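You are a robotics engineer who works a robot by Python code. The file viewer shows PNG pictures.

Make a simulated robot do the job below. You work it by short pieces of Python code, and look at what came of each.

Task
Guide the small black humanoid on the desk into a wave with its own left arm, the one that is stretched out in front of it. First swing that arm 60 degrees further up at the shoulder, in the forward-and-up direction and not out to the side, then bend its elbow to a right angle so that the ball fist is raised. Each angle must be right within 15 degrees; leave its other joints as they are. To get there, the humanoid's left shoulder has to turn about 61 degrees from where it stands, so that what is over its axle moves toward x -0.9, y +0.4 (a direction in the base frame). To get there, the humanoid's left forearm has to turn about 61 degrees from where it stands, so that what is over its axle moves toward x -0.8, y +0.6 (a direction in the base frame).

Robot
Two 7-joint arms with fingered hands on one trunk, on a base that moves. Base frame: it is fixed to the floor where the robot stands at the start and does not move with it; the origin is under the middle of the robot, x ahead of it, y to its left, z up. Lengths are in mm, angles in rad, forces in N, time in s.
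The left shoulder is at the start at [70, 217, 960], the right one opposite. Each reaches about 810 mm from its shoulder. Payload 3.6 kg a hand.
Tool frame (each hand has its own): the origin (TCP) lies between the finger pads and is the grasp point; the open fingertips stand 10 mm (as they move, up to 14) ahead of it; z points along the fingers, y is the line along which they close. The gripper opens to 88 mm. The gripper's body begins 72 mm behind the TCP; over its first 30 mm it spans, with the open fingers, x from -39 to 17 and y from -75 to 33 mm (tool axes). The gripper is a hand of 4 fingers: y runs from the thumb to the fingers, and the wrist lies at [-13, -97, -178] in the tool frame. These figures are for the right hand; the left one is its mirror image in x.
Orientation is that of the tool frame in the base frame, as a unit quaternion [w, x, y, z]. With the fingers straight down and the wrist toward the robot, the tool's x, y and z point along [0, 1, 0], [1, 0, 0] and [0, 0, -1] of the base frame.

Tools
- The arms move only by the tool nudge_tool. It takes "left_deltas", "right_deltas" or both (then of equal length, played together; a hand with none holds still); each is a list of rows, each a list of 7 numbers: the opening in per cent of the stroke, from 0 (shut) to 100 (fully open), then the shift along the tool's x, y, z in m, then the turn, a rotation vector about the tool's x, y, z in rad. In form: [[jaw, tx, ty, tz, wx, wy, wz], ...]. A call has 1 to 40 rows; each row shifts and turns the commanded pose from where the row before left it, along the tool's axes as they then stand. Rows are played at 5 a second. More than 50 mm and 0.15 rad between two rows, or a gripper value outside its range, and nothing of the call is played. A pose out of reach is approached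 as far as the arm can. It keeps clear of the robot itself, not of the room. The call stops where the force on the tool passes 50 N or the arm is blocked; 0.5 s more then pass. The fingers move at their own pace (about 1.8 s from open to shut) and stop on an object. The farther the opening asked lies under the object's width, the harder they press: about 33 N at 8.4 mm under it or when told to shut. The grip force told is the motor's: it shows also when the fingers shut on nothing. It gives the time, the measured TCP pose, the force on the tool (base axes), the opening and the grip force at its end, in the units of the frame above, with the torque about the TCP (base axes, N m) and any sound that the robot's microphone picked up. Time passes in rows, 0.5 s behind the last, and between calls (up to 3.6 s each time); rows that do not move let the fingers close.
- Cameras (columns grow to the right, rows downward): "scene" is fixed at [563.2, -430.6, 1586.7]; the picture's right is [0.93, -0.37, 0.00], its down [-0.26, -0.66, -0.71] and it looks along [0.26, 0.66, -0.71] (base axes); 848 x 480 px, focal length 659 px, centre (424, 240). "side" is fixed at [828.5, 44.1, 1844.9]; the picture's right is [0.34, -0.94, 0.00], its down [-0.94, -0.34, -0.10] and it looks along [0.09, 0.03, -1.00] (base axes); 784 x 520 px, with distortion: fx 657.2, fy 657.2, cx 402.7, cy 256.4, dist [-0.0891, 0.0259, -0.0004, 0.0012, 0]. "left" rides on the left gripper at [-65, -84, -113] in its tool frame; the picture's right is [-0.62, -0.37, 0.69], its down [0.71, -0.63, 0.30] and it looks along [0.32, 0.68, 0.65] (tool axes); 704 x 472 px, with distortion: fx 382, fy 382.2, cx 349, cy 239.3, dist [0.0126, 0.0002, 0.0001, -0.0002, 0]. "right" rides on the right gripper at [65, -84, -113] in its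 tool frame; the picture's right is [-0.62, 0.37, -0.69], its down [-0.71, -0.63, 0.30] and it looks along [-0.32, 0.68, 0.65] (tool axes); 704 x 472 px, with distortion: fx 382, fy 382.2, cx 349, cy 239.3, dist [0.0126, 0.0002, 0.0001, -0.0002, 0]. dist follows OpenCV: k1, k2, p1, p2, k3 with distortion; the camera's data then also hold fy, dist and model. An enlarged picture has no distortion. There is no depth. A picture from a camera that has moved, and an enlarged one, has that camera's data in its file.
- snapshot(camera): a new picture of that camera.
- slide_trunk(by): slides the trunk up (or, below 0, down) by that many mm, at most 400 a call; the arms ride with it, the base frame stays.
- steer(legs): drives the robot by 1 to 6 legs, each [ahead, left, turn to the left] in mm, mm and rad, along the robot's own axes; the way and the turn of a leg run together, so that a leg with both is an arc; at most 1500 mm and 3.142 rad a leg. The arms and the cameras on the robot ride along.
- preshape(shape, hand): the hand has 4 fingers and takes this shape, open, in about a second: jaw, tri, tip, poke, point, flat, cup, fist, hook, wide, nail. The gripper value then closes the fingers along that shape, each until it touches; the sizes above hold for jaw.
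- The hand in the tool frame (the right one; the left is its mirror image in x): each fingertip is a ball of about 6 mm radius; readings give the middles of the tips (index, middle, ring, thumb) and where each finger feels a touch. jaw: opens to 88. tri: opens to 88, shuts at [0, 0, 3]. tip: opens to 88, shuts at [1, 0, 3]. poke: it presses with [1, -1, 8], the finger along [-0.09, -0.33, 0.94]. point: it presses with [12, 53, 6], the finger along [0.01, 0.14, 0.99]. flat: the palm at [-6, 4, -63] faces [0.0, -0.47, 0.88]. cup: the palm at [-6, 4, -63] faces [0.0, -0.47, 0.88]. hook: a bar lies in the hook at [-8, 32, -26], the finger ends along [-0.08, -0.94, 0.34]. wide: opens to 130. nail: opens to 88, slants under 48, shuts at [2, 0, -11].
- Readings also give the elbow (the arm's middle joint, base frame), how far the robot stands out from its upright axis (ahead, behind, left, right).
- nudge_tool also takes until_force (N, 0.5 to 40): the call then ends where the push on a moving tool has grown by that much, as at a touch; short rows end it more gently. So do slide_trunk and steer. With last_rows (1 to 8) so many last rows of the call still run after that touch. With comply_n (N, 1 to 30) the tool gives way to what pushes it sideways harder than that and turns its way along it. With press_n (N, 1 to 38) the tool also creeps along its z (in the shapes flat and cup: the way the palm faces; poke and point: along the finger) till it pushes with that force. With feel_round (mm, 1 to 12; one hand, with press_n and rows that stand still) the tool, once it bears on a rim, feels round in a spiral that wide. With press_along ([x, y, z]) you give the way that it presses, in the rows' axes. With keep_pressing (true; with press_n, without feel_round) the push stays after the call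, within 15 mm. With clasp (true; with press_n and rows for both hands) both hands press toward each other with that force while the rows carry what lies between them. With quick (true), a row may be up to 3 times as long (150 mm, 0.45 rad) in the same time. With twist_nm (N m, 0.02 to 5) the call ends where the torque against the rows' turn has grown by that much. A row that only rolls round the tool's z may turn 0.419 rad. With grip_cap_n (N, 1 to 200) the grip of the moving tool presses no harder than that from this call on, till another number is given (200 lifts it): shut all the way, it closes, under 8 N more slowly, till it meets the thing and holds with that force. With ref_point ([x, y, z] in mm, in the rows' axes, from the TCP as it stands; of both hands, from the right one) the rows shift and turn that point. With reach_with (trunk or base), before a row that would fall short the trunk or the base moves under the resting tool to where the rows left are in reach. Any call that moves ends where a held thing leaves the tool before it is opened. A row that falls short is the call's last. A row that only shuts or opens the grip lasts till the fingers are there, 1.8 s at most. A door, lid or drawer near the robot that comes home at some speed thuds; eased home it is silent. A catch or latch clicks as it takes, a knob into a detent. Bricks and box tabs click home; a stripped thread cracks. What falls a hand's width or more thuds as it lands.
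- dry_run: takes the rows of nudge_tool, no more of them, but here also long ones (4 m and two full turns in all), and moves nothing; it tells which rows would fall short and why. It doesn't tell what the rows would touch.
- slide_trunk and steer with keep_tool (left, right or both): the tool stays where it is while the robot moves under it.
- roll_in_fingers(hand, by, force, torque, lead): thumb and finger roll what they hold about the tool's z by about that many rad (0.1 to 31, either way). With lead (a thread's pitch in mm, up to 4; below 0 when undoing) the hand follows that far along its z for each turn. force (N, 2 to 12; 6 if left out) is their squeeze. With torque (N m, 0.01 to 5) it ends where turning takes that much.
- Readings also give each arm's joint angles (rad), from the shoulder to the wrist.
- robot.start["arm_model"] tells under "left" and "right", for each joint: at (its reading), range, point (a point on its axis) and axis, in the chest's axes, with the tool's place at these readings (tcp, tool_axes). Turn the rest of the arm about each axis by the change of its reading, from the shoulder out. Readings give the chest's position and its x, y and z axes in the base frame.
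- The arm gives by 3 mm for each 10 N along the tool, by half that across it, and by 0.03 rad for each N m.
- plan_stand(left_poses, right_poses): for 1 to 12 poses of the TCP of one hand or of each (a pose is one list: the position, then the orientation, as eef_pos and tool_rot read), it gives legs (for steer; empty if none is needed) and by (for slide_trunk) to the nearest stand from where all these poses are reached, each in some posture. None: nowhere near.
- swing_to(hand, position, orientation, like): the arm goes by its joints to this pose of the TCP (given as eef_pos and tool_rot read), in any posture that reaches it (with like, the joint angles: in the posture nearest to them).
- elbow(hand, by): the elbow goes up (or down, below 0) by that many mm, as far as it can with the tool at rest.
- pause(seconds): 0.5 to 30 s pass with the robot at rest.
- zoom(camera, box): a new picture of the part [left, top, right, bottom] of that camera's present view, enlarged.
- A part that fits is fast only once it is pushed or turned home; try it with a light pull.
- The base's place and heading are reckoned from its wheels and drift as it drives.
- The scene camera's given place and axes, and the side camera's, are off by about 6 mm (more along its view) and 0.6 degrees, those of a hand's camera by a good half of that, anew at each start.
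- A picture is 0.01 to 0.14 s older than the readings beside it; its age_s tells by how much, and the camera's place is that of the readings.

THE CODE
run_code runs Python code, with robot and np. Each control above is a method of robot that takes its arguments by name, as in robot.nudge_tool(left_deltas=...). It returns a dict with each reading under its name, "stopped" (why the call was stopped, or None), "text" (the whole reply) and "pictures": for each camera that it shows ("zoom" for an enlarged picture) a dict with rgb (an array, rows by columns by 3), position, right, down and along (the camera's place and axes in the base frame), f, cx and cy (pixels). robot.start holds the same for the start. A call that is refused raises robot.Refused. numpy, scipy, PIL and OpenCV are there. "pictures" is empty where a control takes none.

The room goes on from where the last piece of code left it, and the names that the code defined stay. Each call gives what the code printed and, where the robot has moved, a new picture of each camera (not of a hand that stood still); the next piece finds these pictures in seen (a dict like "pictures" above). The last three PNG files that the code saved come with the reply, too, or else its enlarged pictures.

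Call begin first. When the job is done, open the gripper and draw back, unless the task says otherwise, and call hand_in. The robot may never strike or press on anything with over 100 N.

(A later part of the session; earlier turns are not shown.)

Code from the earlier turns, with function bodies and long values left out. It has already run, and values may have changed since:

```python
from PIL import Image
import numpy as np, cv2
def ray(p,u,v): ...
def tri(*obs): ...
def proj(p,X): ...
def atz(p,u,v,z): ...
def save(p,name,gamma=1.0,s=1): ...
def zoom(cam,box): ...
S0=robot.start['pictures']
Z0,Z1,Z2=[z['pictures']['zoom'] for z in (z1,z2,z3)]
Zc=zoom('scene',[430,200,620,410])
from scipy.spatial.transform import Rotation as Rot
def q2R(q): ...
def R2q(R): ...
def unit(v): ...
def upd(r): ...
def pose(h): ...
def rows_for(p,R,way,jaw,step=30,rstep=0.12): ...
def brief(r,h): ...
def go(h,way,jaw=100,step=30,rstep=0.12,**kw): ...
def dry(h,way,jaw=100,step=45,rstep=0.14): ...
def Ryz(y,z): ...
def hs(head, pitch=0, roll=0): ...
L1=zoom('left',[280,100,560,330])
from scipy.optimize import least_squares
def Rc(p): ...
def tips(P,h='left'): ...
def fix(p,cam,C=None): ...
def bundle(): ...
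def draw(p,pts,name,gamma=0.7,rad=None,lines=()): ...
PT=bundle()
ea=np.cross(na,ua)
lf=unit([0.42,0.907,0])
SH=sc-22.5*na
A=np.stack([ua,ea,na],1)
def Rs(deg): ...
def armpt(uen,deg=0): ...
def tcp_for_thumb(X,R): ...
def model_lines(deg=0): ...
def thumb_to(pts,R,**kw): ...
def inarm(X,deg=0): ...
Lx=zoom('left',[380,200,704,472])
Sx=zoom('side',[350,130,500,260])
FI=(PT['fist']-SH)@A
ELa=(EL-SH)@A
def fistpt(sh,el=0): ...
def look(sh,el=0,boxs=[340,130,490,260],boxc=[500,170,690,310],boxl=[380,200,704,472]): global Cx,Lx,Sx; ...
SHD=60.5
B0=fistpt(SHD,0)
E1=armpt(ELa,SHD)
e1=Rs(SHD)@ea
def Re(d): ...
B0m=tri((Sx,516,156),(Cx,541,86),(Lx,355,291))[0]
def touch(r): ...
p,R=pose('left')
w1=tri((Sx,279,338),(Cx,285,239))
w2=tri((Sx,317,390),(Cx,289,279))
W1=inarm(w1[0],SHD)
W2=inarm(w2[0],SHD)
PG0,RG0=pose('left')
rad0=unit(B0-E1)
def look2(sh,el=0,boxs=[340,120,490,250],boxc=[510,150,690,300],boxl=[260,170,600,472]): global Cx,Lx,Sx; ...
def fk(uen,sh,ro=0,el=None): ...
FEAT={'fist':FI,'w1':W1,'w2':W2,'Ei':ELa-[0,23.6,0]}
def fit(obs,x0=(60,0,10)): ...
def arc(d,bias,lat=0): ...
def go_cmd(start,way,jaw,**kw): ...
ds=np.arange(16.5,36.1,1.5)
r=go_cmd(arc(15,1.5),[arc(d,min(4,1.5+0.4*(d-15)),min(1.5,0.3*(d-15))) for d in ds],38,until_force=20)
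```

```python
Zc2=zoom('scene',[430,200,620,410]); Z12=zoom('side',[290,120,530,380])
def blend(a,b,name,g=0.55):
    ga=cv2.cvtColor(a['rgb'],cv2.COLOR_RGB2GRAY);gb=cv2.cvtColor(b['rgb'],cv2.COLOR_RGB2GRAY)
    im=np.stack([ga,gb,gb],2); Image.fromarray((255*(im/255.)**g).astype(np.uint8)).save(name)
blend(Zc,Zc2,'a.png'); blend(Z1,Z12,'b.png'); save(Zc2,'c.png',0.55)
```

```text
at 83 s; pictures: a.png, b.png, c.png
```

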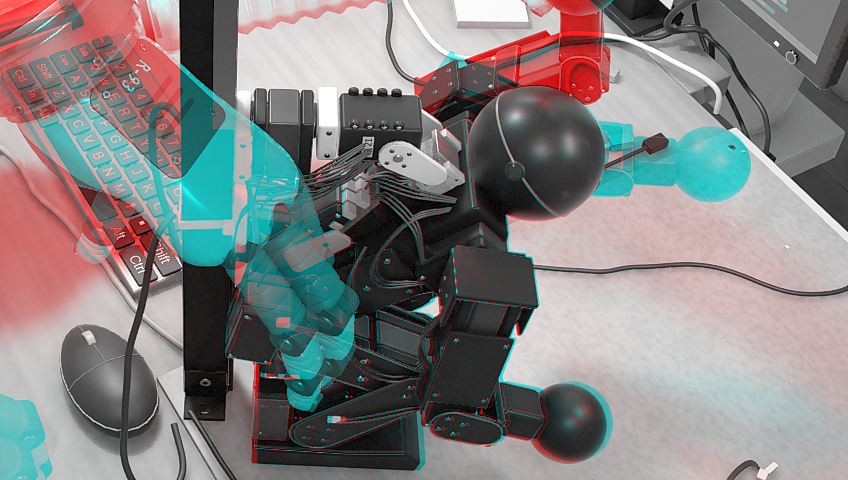

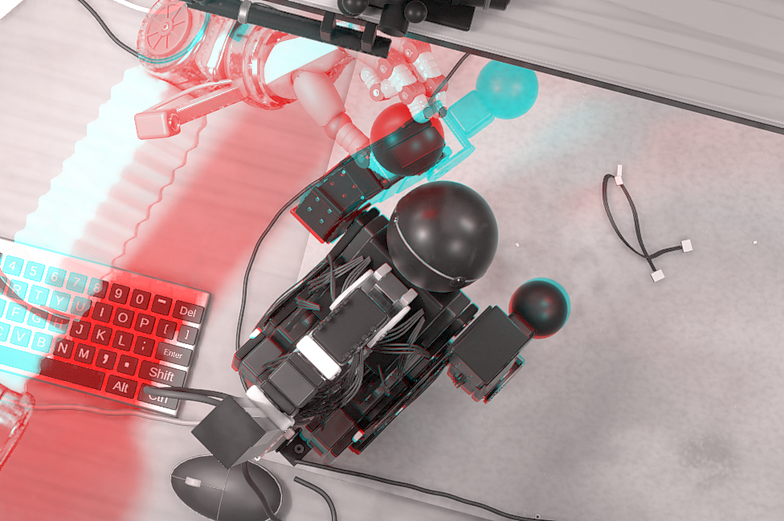

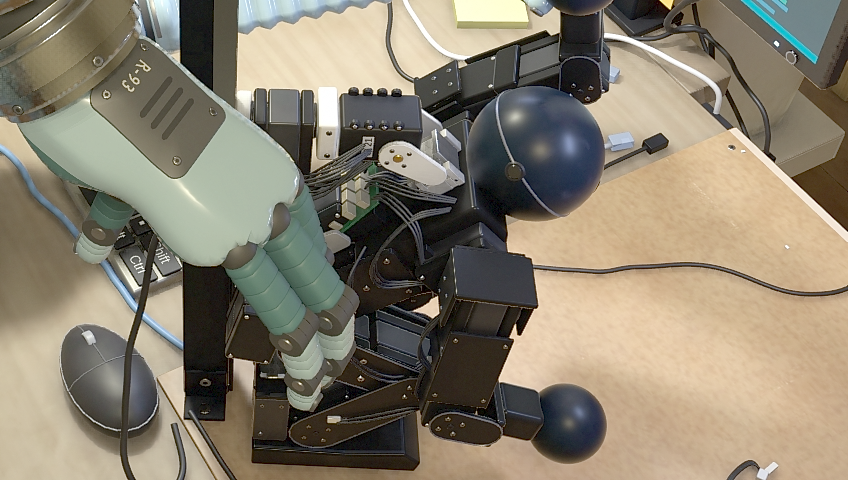

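```python
def trunk_check():
    global Zc2
    Zc2=zoom('scene',[430,200,620,410])
    g0=cv2.cvtColor(Zc['rgb'],cv2.COLOR_RGB2GRAY).astype(np.float32);g1=cv2.cvtColor(Zc2['rgb'],cv2.COLOR_RGB2GRAY).astype(np.float32)
    for n,(x0,y0,x1,y1) in {'rfist':(545,370,625,470),'foot':(385,440,435,474),'head':(480,150,590,222),'stand':(325,90,410,135)}.items():
        T=g0[y0:y1,x0:x1]; m=12; ya=max(0,y0-m); I=g1[ya:min(480,y1+m),x0-m:x1+m]
        s=cv2.matchTemplate(I,T,cv2.TM_CCOEFF_NORMED); _,v,_,l=cv2.minMaxLoc(s)
        print(n,(l[0]-m,l[1]-(y0-ya)),round(v,2),end='; ')
    print()
trunk_check()
r=go_cmd(arc(36,4,1.5),[arc(36,b,1.5) for b in (3,2,1)],38)
r=upd(robot.pause(seconds=1.0)); print(r['left_force'],r['left_moment'])
trunk_check()
```

```text
rfist (-6, 2) 0.99; foot (-6, 0) 0.99; head (0, 2) 0.97; stand (0, 0) 1.0; 
stopped None | t 83.4 | pos [996.8, 77.4, 1038.7] rot [0.618, 0.635, 0.064, -0.46] F [0.8, -0.8, 1.0] M [0.09, 0.1, -0.04] gap 38.2 grip 16.3 elbow [718.3, 323.8, 895.7] q [0.812, 0.222, -0.157, 0.969, 2.44, -1.251, -0.606] chest [368.5, 135.4, 1060.8]
[[-6.5, 26.4, 4.1], [8.5, 26.3, 2.9], [20.5, -4.1, -54.8], [0.1, -26.4, 2.9]] ['left_touch: [[-6.6, 24.4, 3.5], [6.0, 22.5, 3.3], -, [0.2, -22.7, 3.1]]']
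[-0.7, 0.2, 0.7] [0.06, 0.08, -0.03]
rfist (-7, 3) 0.99; foot (-6, 0) 0.99; head (0, 2) 0.97; stand (0, 0) 1.0;
at 84 s; pictures: scene, side, 127_zoom.png, 130_zoom.png
```

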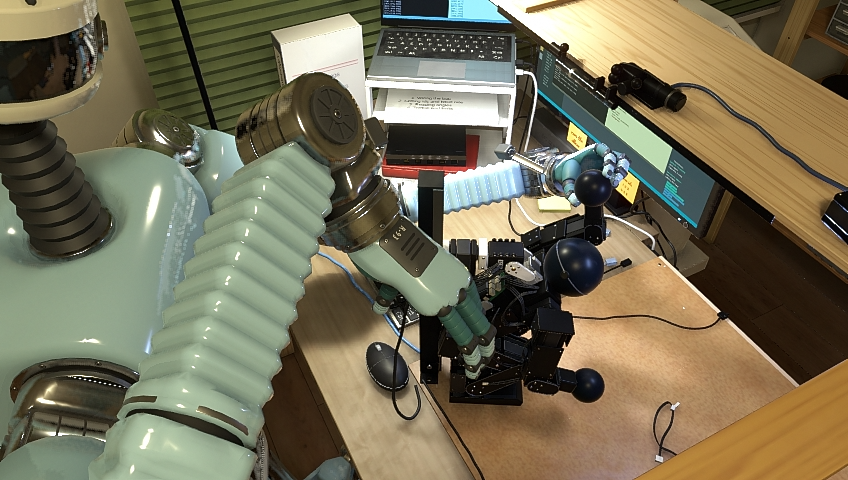

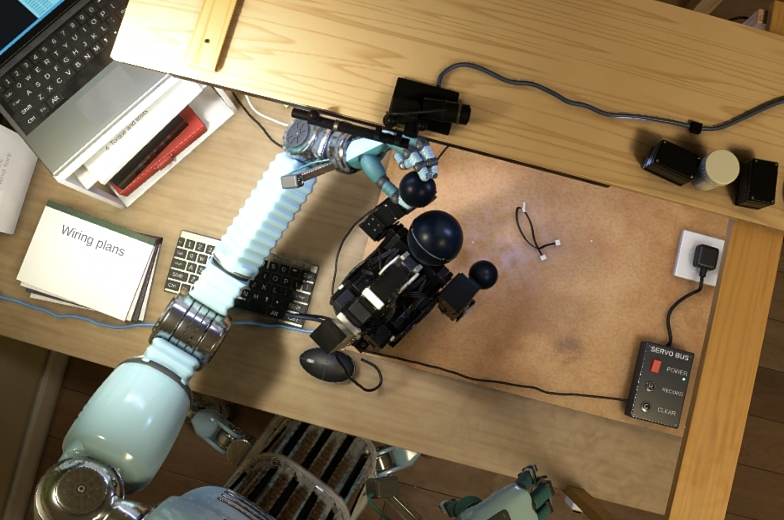

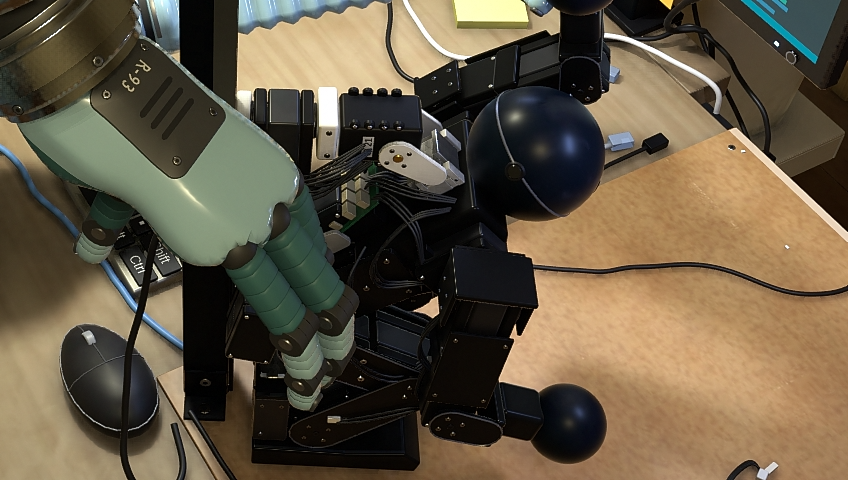

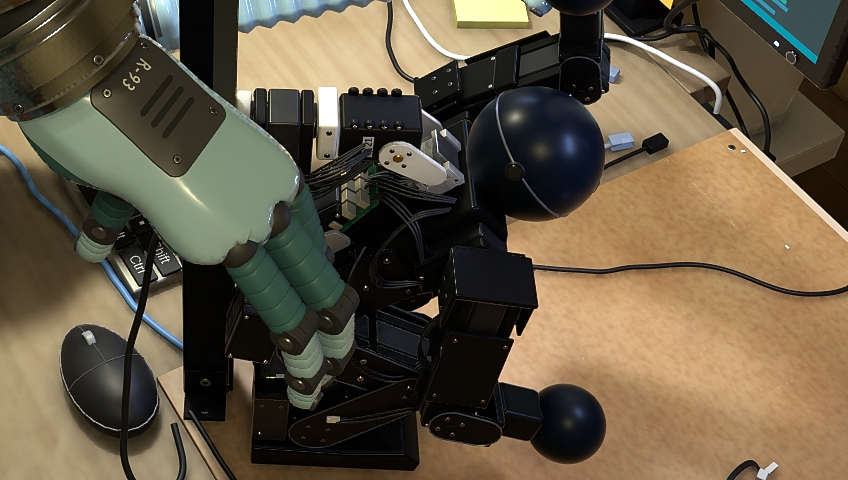

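```python
# pivot of the stand: both axle ends lie on one line along lf
o1,d1=ray(fix(Zc,'scene'),398,158);o2,d2=ray(fix(L1,'left'),616,290)
t=np.linalg.solve(np.stack([d1,-d2,lf],1),o2-o1); PV=o1+d1*t[0]; print('pivot',PV.round(1),'width',t[2].round(1))
def tilt(X,a): return PV+Rot.from_rotvec(lf*np.radians(a)).apply(np.array(X)-PV)
def subshift(box,A_=None):
    x0,y0,x1,y1=box
    g0=cv2.cvtColor(Zc['rgb'],cv2.COLOR_RGB2GRAY).astype(np.float32);g1=cv2.cvtColor(Zc2['rgb'],cv2.COLOR_RGB2GRAY).astype(np.float32)
    T=g0[y0:y1,x0:x1]; m=min(20,479-y1); I=g1[y0-m:y1+m,x0-20:x1+20]
    s=cv2.matchTemplate(I,T,cv2.TM_CCOEFF_NORMED); _,v,_,l=cv2.minMaxLoc(s)
    f=lambda a,b,c:0.5*(a-c)/(a-2*b+c)
    return np.array([l[0]-20+f(*s[l[1],l[0]-1:l[0]+2]),l[1]-m+f(*s[l[1]-1:l[1]+2,l[0]])])
def trunk_tilt():
    global Zc2
    Zc2=zoom('scene',[430,200,620,410]); s=subshift((545,370,625,468)); P=fix(Zc,'scene')
    j=proj(P,tilt(PT['rfist'],1))[0]-proj(P,PT['rfist'])[0]; a=s@j/(j@j); print('tilt %.2f'%a,s.round(1),(j*a).round(1)); return a
TL=trunk_tilt()
def fit(obs,x0=(60,0,30)):
    def res(x):
        o=[]
        for n,p,uv in obs:
            X=tilt(fk(FEAT[n],x[0],x[1],x[2] if n=='fist' else None),TL)
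            o.extend((proj(p,X)[0]-uv)*np.linalg.norm(X-p['position'])/p['f'])
        return o
    s=least_squares(res,x0); print('shoulder %.1f roll %.1f elbow %.1f (bend %.1f) rms %.2f mm'%(*s.x,s.x[2]+29.2,np.sqrt(np.mean(s.fun**2)))); return s.x
X=fit([('fist',Sx,(404,278)),('fist',Cx,(403,121)),('w1',Sx,(275,343)),('w2',Sx,(312,395)),('w1',Cx,(280,241)),('w2',Cx,(277,281)),('Ei',Cx,(404,288))])
def ball(sh,el,ro=0): return tilt(fk(FI,sh,ro,el),TL)
p,R=pose('left'); print('ball in tool',R.T@(ball(X[0],X[2],X[1])-p))
for sh,el in ((X[0],X[2]),(62,45),(62,61),(61,61)): print(sh,el,ball(sh,el).round(1), (ball(sh,el)-arc(el+3,1,1.5)[0]).round(1))
```

```text
pivot [878.5  52.3 965.1] width 37.8
tilt 1.40 [-6.9  2.7] [-7.   2.3]
shoulder 64.1 roll 0.3 elbow 29.7 (bend 58.9) rms 0.79 mm
ball in tool [-3.30963039  3.31849064  2.0860795 ]
64.05033701939065 29.67850885205538 [ 995.6   76.1 1043.6] [-2.9  0.   4.4]
62 45 [ 983.8   85.9 1036.5] [ 0.3 -1.3  3.4]
62 61 [ 969.5   97.3 1025.5] [-0.9 -0.6  3.9]
61 61 [ 971.2   96.5 1025.3] [ 0.9 -1.4  3.6]
at 84 s; pictures: 132_zoom.png
```

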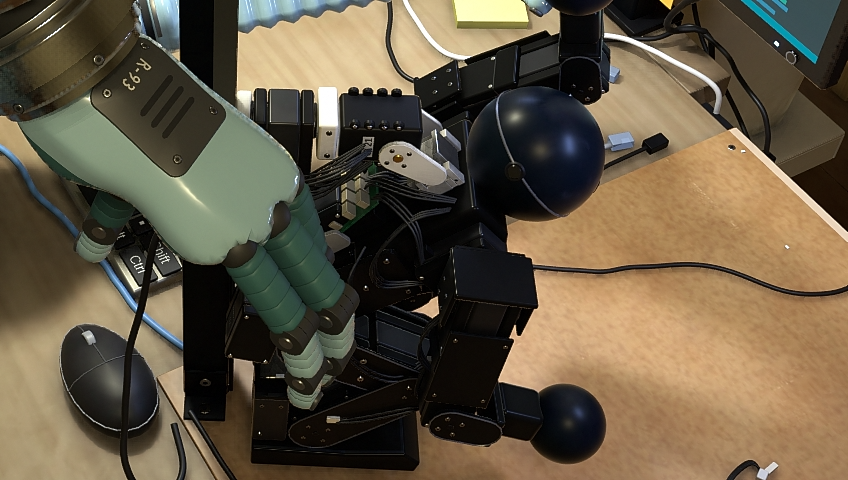

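```python
E2=tilt(fk(ELa,X[0],X[1]),TL); e2=Rot.from_rotvec(lf*np.radians(TL)).apply(Rs(X[0])@ea)
P2g,R2g=pose('left'); rad2=unit(ball(X[0],X[2],X[1])-E2)
def Re2(d): return Rot.from_rotvec(-e2*np.radians(d)).as_matrix()
def arc2(d,bias=0,lat=0): return (E2+Re2(d)@(P2g-rad2*bias-E2)-e2*lat,Re2(d)@R2g)
ds=np.arange(1.5,16.6,1.5)
r=go_cmd(arc2(0),[arc2(d,min(1.2,0.15*d),min(0.8,0.1*d)) for d in ds],38,until_force=15)
TL=trunk_tilt()
def look3(sh,el,ro=0,boxs=[340,140,490,270],boxc=[500,150,680,300],boxl=None):
    global Lx,Sx,Cx
    pts=[ball(sh,el,ro),tilt(PT['head'],TL)]+[tilt(fk(v,sh,ro),TL) for k,v in FEAT.items() if k!='fist']
    rad=[23,38]+[0]*(len(pts)-2)
    if boxl: Lx=fix(zoom('left',boxl),'left');draw(Lx,pts,'a.png',0.5,rad)
    Sx=fix(zoom('side',boxs),'side');draw(Sx,pts,'b.png',0.6,rad)
    Cx=fix(zoom('scene',boxc),'scene');draw(Cx,pts,'c.png',0.6,rad)
look3(64,45)
```

```text
stopped None | t 87.0 | pos [979.1, 87.2, 1033.6] rot [0.661, 0.634, -0.054, -0.397] F [-0.6, 1.4, 4.2] M [0.1, 0.1, -0.03] gap 39.0 grip 15.8 elbow [729.8, 302.3, 912.4] q [0.911, 0.148, -0.096, 0.731, 2.487, -1.548, -0.866] chest [368.1, 135.6, 1060.9]
[[-7.7, 26.9, 3.2], [7.0, 25.7, 3.1], [20.5, -4.1, -54.8], [-0.4, -25.4, 2.2]] ['left_touch: [[-6.5, 24.2, 3.0], [5.6, 22.8, 2.4], -, [-0.5, -23.1, 2.0]]']
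tilt 1.53 [-7.5  3. ] [-7.7  2.5]
at 87 s; pictures: scene, left, side, b.png, c.png
```

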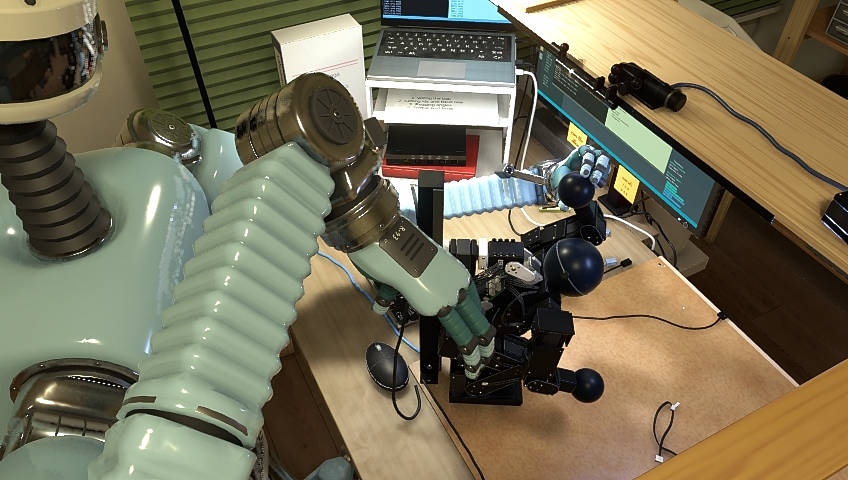

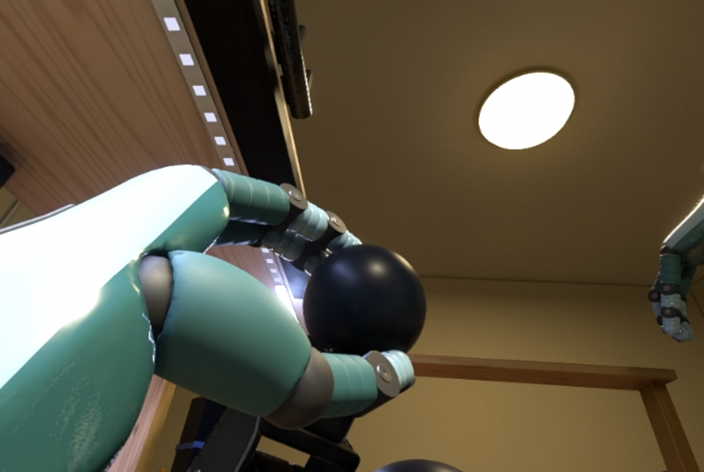

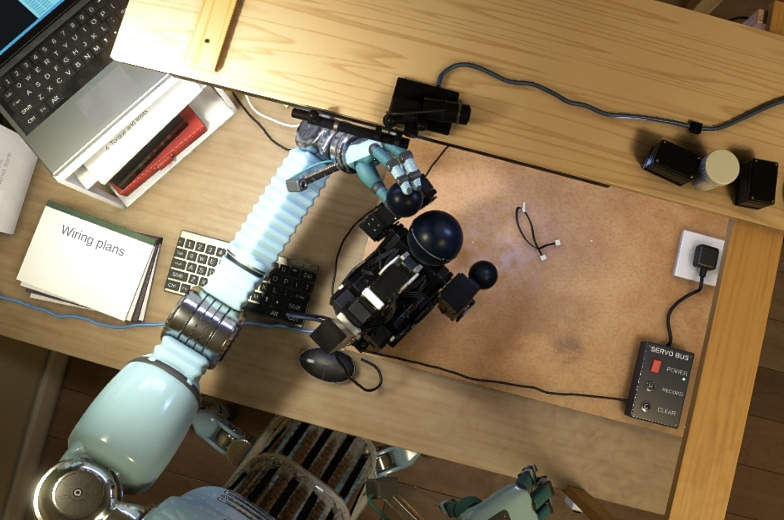

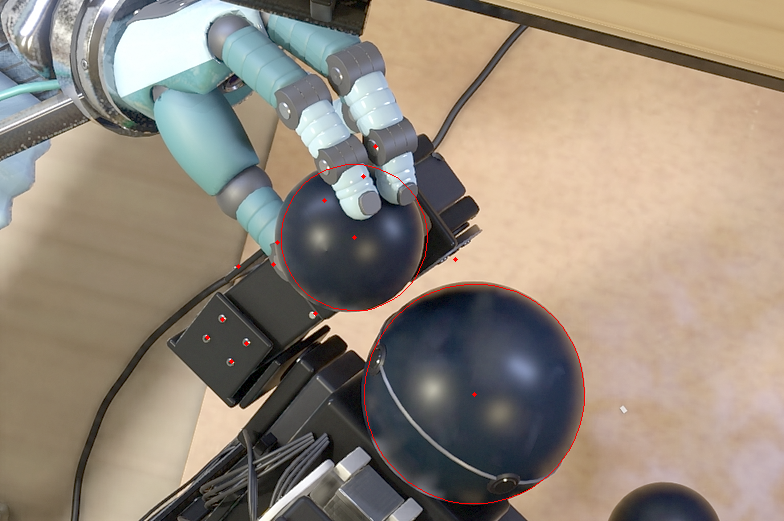

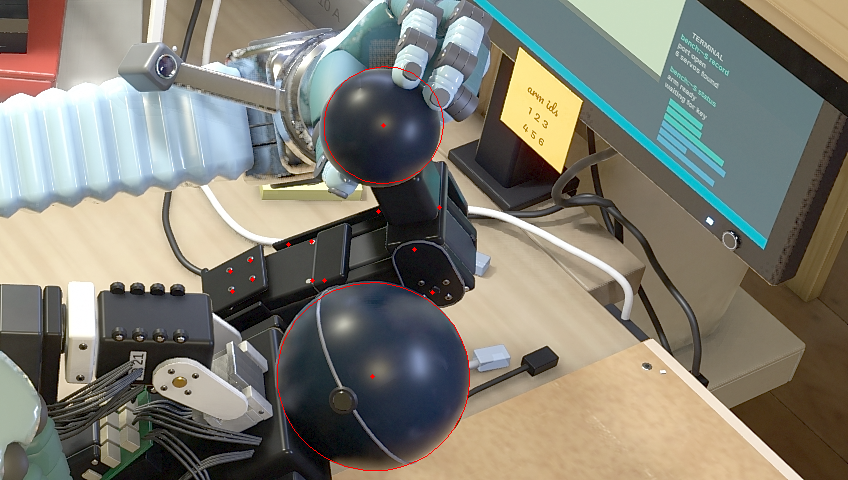

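```python
Xh=fit([('fist',Sx,(350,238)),('fist',Cx,(381,126)),('w2',Sx,(312,315)),('w1',Cx,(311,242)),('w2',Cx,(308,281)),('Ei',Cx,(435,289))],(64,0,45))
dend=16.5+(60.8-Xh[2]); print(dend)
way=[arc2(d,1.2-0.03*(d-16.5),0.8-0.08*(d-16.5)) for d in np.linspace(18,dend,10)]
rr=robot.dry_run(left_deltas=rows_for(*arc2(16.5,1.2,0.8),way,38,3,0.05)); print(rr['text'])
if 'every row is in reach' in rr['text']:
    r=go_cmd(arc2(16.5,1.2,0.8),way,38,until_force=15)
    TL=trunk_tilt(); look3(64,60.8)
```

```text
shoulder 64.3 roll 0.2 elbow 45.2 (bend 74.4) rms 0.79 mm
32.08227983139249
every row is in reach
left fingertips at the last pose, as now bent (base frame): [[967.0, 103.0, 1049.0], [978.0, 93.0, 1046.0], [1018.0, 126.0, 1004.0], [960.0, 97.0, 996.0]]
stopped None | t 89.5 | pos [967.0, 97.7, 1022.4] rot [0.689, 0.623, -0.157, -0.335] F [-1.6, -1.4, 1.6] M [0.08, 0.06, -0.01] gap 39.0 grip 15.4 elbow [753.9, 279.5, 971.6] q [1.155, 0.099, -0.063, 0.262, 2.471, -1.909, -1.143] chest [367.5, 137.5, 1058.2]
[[-6.9, 26.6, 3.6], [7.0, 25.7, 3.1], [20.5, -4.1, -54.8], [-0.4, -25.4, 2.2]] ['left_touch: [[-6.1, 24.2, 2.7], [6.1, 23.4, 3.0], -, [0.8, -23.1, 2.2]]']
tilt 1.64 [-8.   3.2] [-8.2  2.7]
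at 90 s; pictures: scene, left, side, b.png, c.png
```

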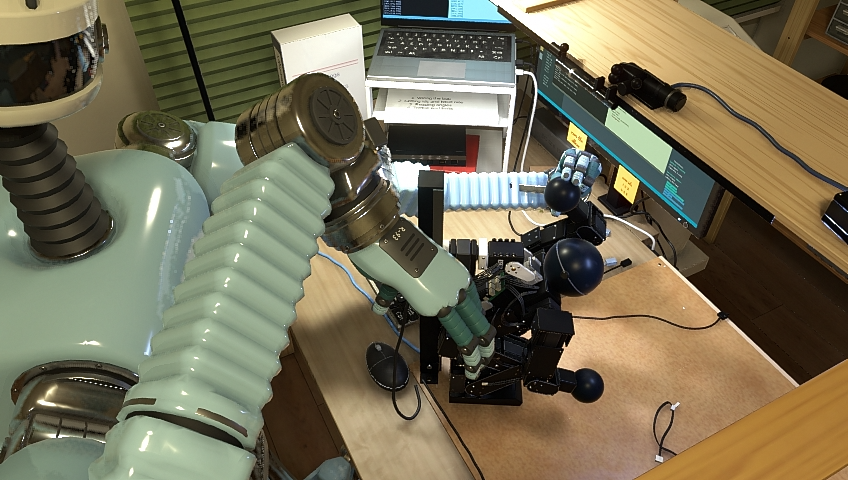

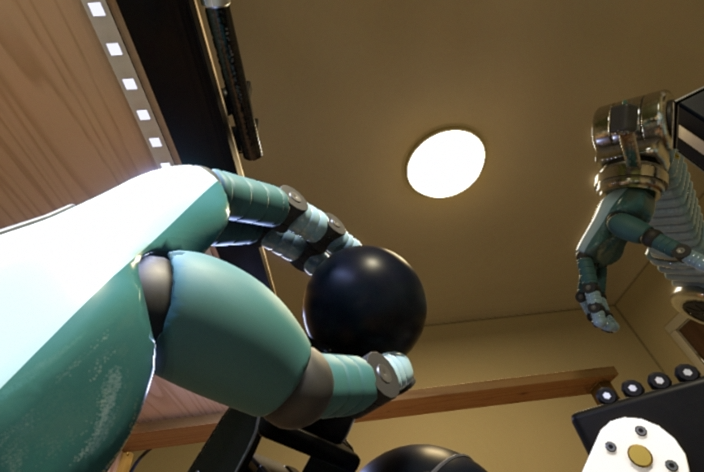

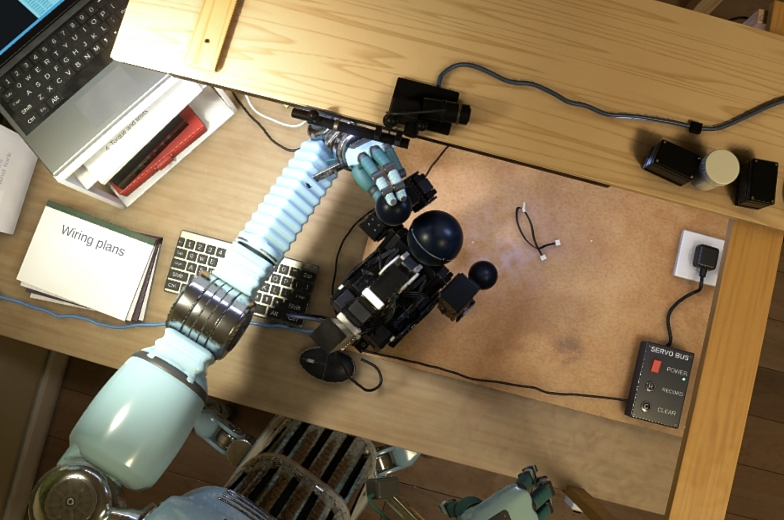

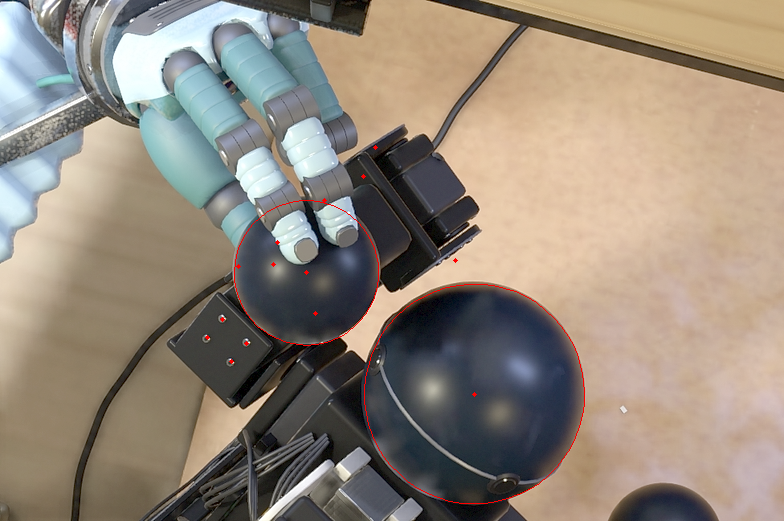

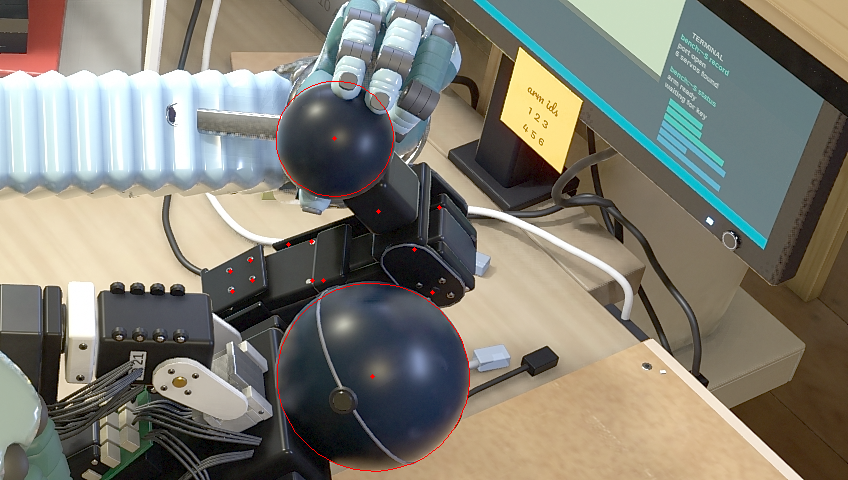

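```python
r=upd(robot.nudge_tool(left_deltas=[[j,0,0,0,0,0,0] for j in (46,52,60,68,72,72,72)])); brief(r,'left'); print(r['left_fingertips'],touch(r))
p,R=pose('left')
ex=unit(-0.5*R[:,0]-0.86*R[:,2]); print(ex)
W=[(p+ex*15,Re2(-5)@R),(p+ex*45,Re2(-18)@R),(p+ex*75+[-10,0,0],Re2(-35)@R)]
rr=dry('left',W,72,step=8,rstep=0.05)
if 'every row is in reach' in rr['text'] and not touch(r):
    r=go('left',W,jaw=72,step=5,rstep=0.04,until_force=4); print(touch(r))
TL=trunk_tilt(); look3(64,60.8)
```

```text
stopped None | t 91.7 | pos [967.4, 98.0, 1022.2] rot [0.69, 0.623, -0.158, -0.334] F [0.1, 0.5, -0.4] M [-0.03, 0.02, 0.0] gap 63.7 grip 0.0 elbow [751.8, 278.4, 975.9] q [1.155, 0.099, -0.063, 0.262, 2.471, -1.911, -1.147] chest [368.0, 137.5, 1058.3]
[[-7.2, 37.2, 3.8], [6.7, 37.0, 2.7], [20.6, -6.1, -47.3], [0.3, -38.6, 3.1]] []
[ 0.18237589  0.98189013 -0.05129138]
13 every row is in reach
left fingertips at the last pose, as now bent (base frame): [[991.0, 163.0, 1050.0], [998.0, 158.0, 1040.0], [1000.0, 205.0, 992.0], [942.0, 180.0, 994.0]]
stopped None | t 95.5 | pos [971.7, 172.2, 1019.7] rot [0.602, 0.634, 0.096, -0.476] F [-0.1, -0.8, -0.1] M [0.01, -0.03, -0.01] gap 63.7 grip 0.1 elbow [680.3, 382.3, 856.9] q [0.578, 0.375, 0.0, 1.23, 2.429, -1.285, -0.41] chest [367.9, 137.8, 1058.3]
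[]
tilt 1.66 [-8.1  3.3] [-8.3  2.7]
at 96 s; pictures: scene, left, side, b.png, c.png
```

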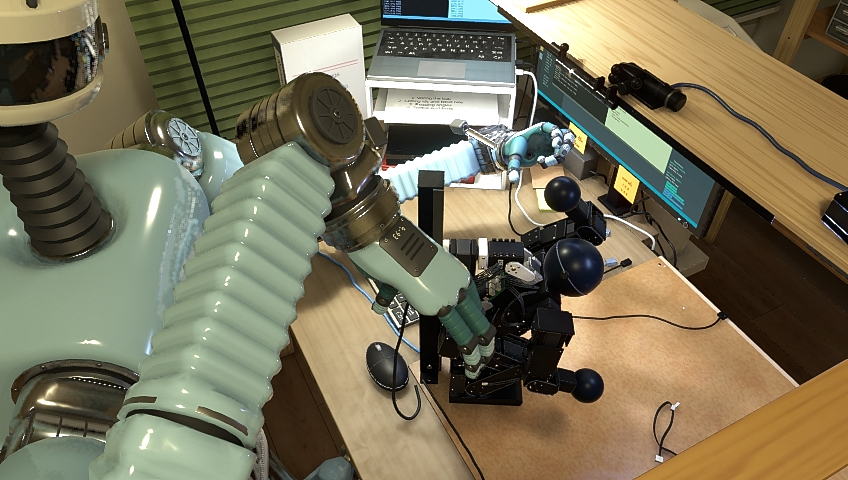

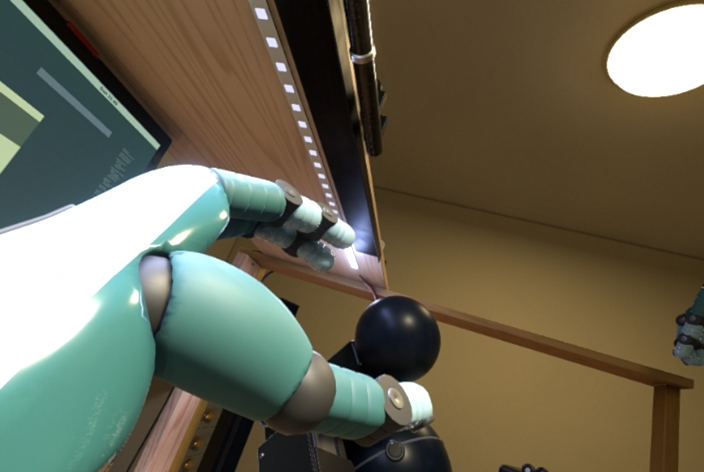

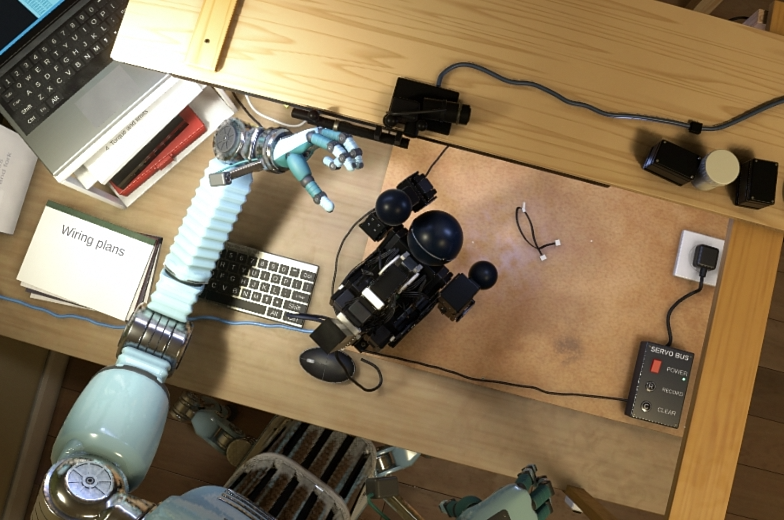

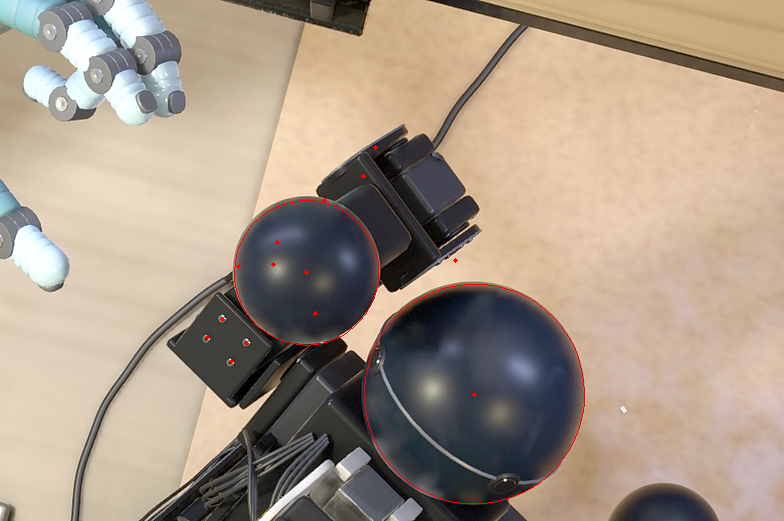

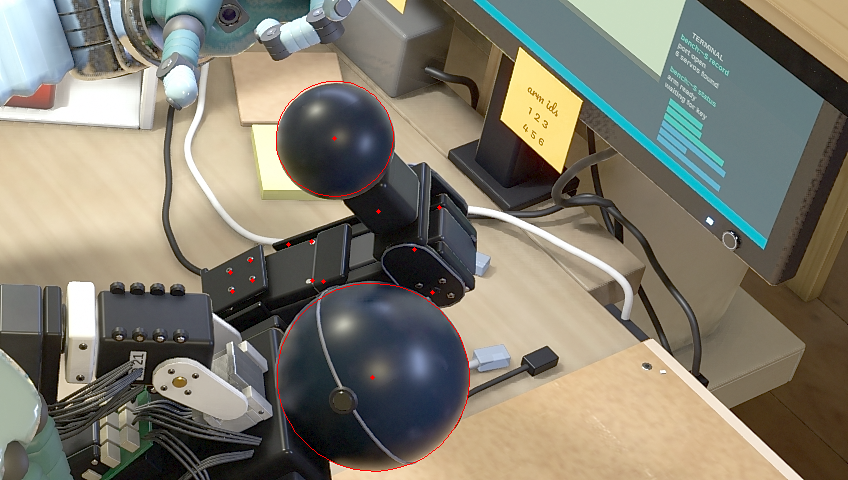

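```python
W=[([970,190,980],hs(-118,0,10)),([965,200,935],hs(-120,3,0))]
rr=dry('left',W,100)
if 'every row is in reach' in rr['text']:
    r=go('left',W,jaw=100,step=10,rstep=0.06,until_force=5); print(touch(r))
r=upd(robot.pause(seconds=20))
TL=trunk_tilt(); look3(64,60.8,boxl=[330,40,630,330])
```

```text
7 every row is in reach
left fingertips at the last pose, as now bent (base frame): [[994.0, 179.0, 941.0], [995.0, 180.0, 928.0], [983.0, 245.0, 916.0], [929.0, 218.0, 935.0]]
stopped None | t 100.1 | pos [963.2, 200.4, 935.2] rot [0.347, 0.626, 0.363, -0.596] F [0.4, 0.5, 1.2] M [0.04, -0.01, -0.02] gap 82.5 grip 0.1 elbow [654.3, 471.5, 886.8] q [0.454, 0.747, -0.178, 1.4, 2.206, -1.178, 0.211] chest [367.9, 137.6, 1058.3]
[]
tilt 1.65 [-8.1  3.3] [-8.3  2.7]
at 120 s; pictures: scene, left, side, a.png, b.png, c.png
```

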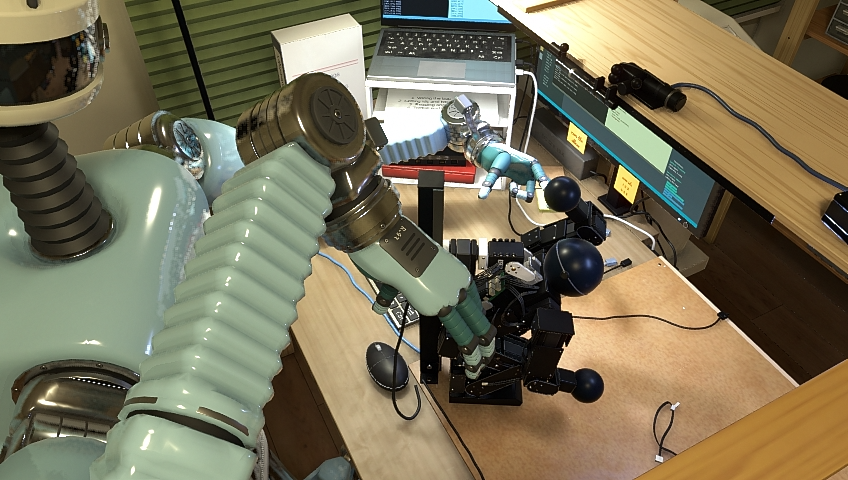

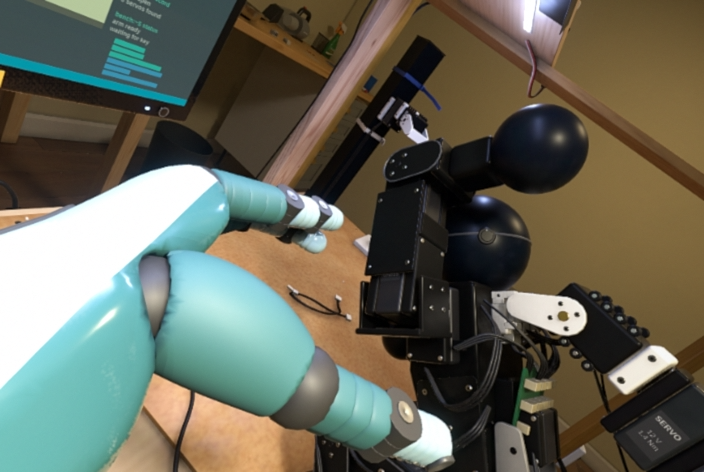

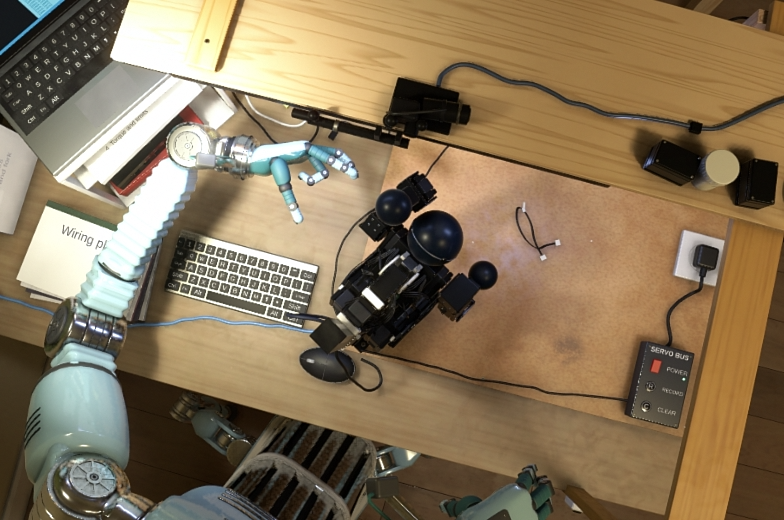

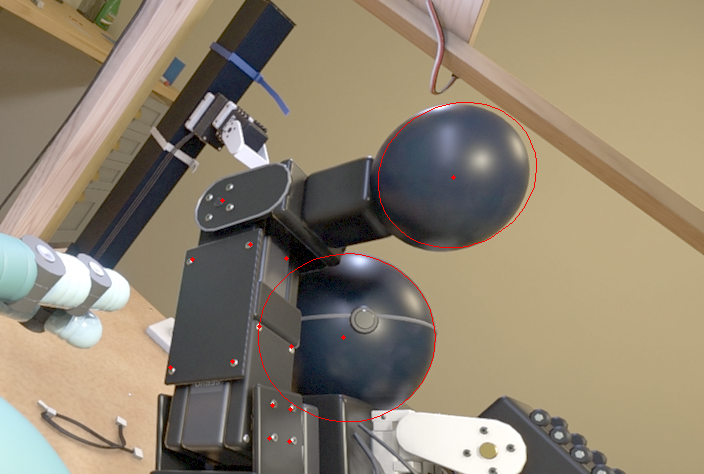

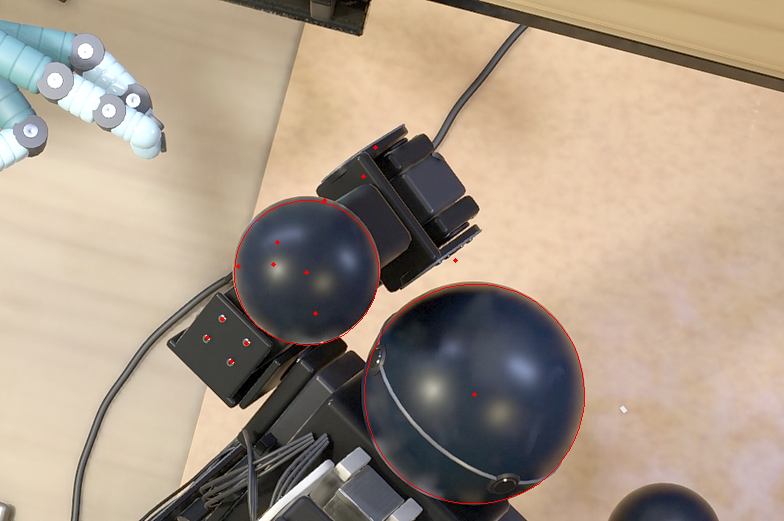

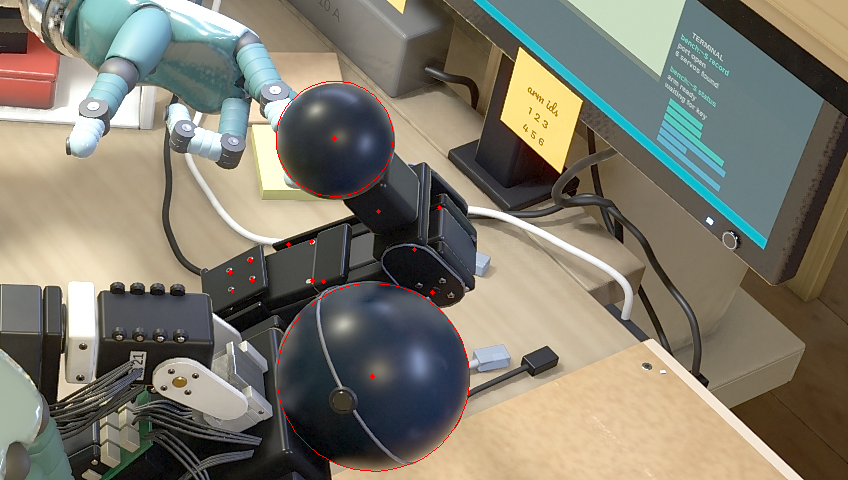

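```python
Xf=fit([('fist',Sx,(306,270)),('fist',Cx,(335,140)),('fist',Lx,(449,180)),('Eo',Lx,(219,203)),('pA',Lx,(248,245)),('pB',Lx,(189,261)),('pC',Lx,(233,362)),('pD',Lx,(171,370)),('w1',Cx,(311,242)),('w2',Cx,(308,281))],(64,0,60))
r=upd(robot.steer(legs=[[-220,0,0]])); brief(r,'left'); print(touch(r))
r=upd(robot.preshape(shape='jaw',hand='left')); print(r['left_finger_gap'])
TL=trunk_tilt()
a=robot.snapshot(camera='side')['pictures']['side']; b=robot.snapshot(camera='scene')['pictures']['scene']
look3(Xf[0],Xf[2],Xf[1])
blend(S0['side'],a,'a.png',0.8); blend(S0['scene'],b,'b.png',0.8)
```

```text
shoulder 63.2 roll -0.1 elbow 62.0 (bend 91.2) rms 0.65 mm
stopped None | t 124.0 | pos [756.0, 257.8, 934.2] rot [0.346, 0.627, 0.363, -0.596] F [0.3, -0.3, 0.1] M [0.0, 0.03, 0.0] gap 82.5 grip 0.1 elbow [447.0, 530.4, 885.8] q [0.454, 0.747, -0.178, 1.4, 2.208, -1.178, 0.211] chest [159.7, 196.0, 1058.8]
[]
82.6
tilt 1.65 [-8.1  3.3] [-8.2  2.7]
at 125 s; pictures: scene, right, left, side, c.png, a.png, b.png
```

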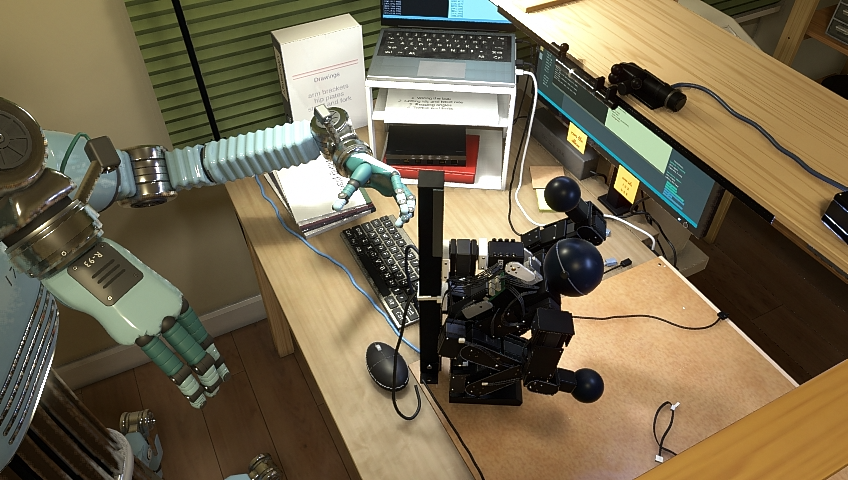

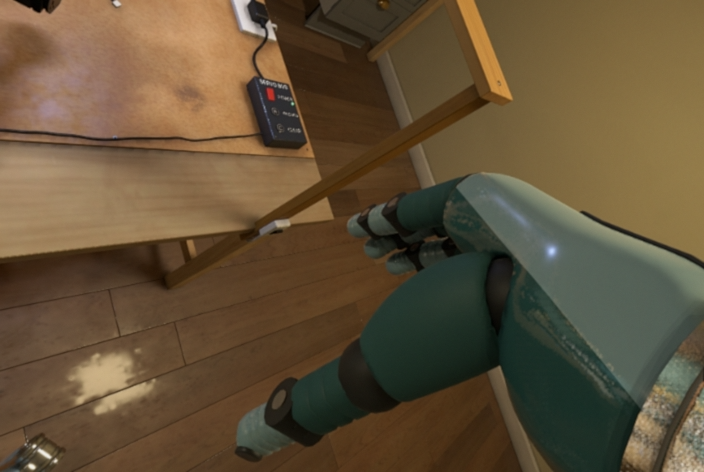

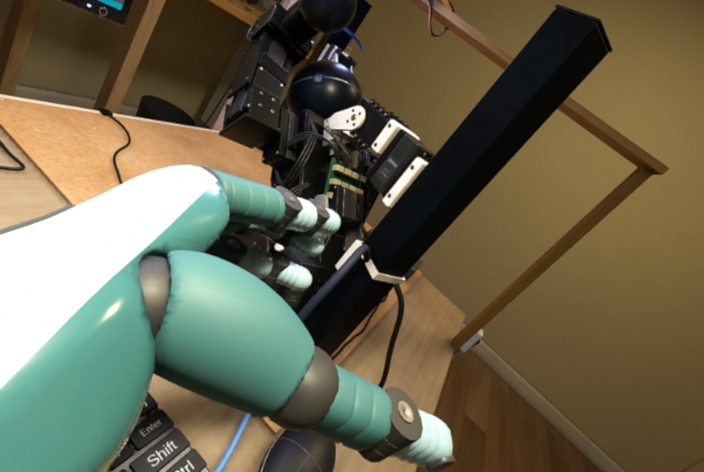

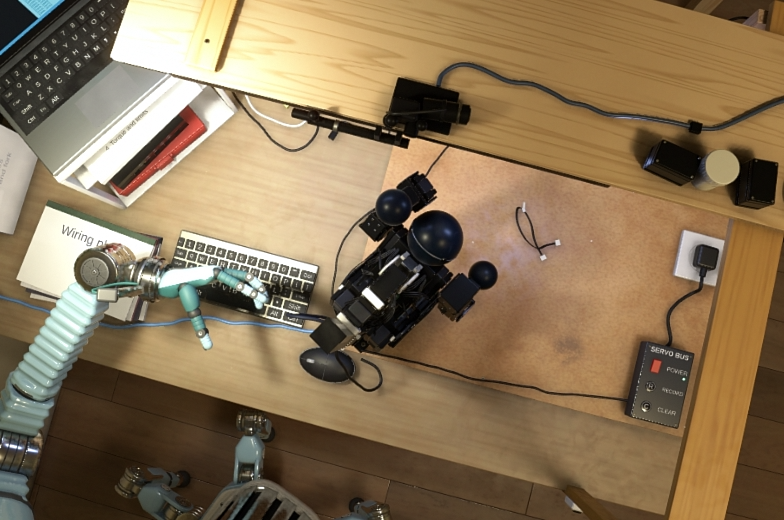

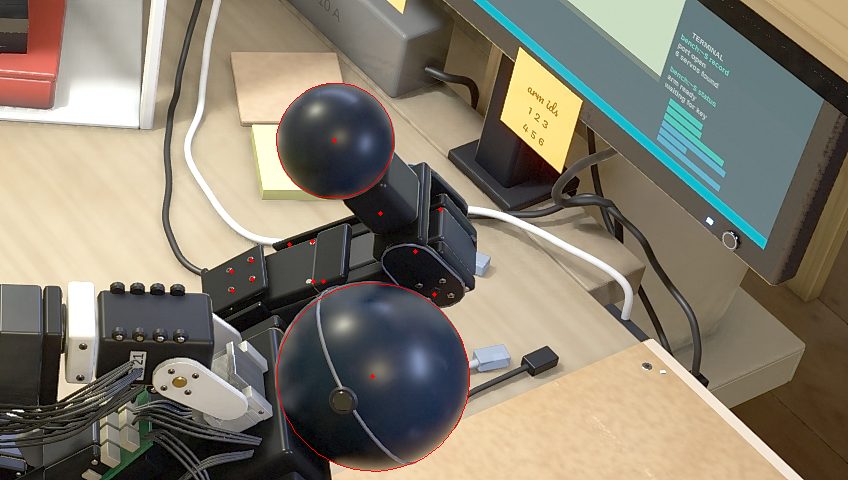

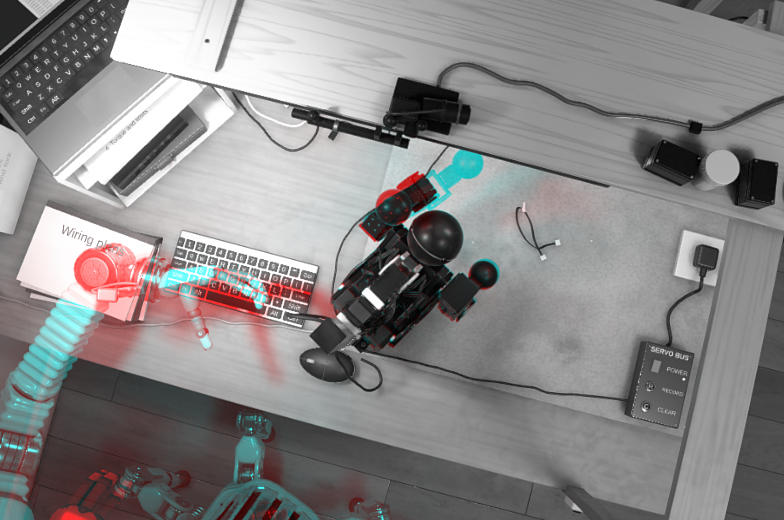

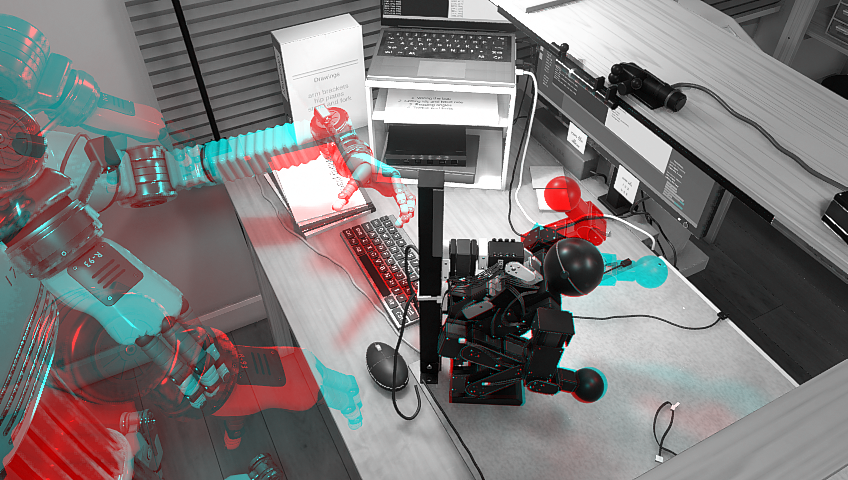

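Request:
hand_in()

```text
Handed in.
```

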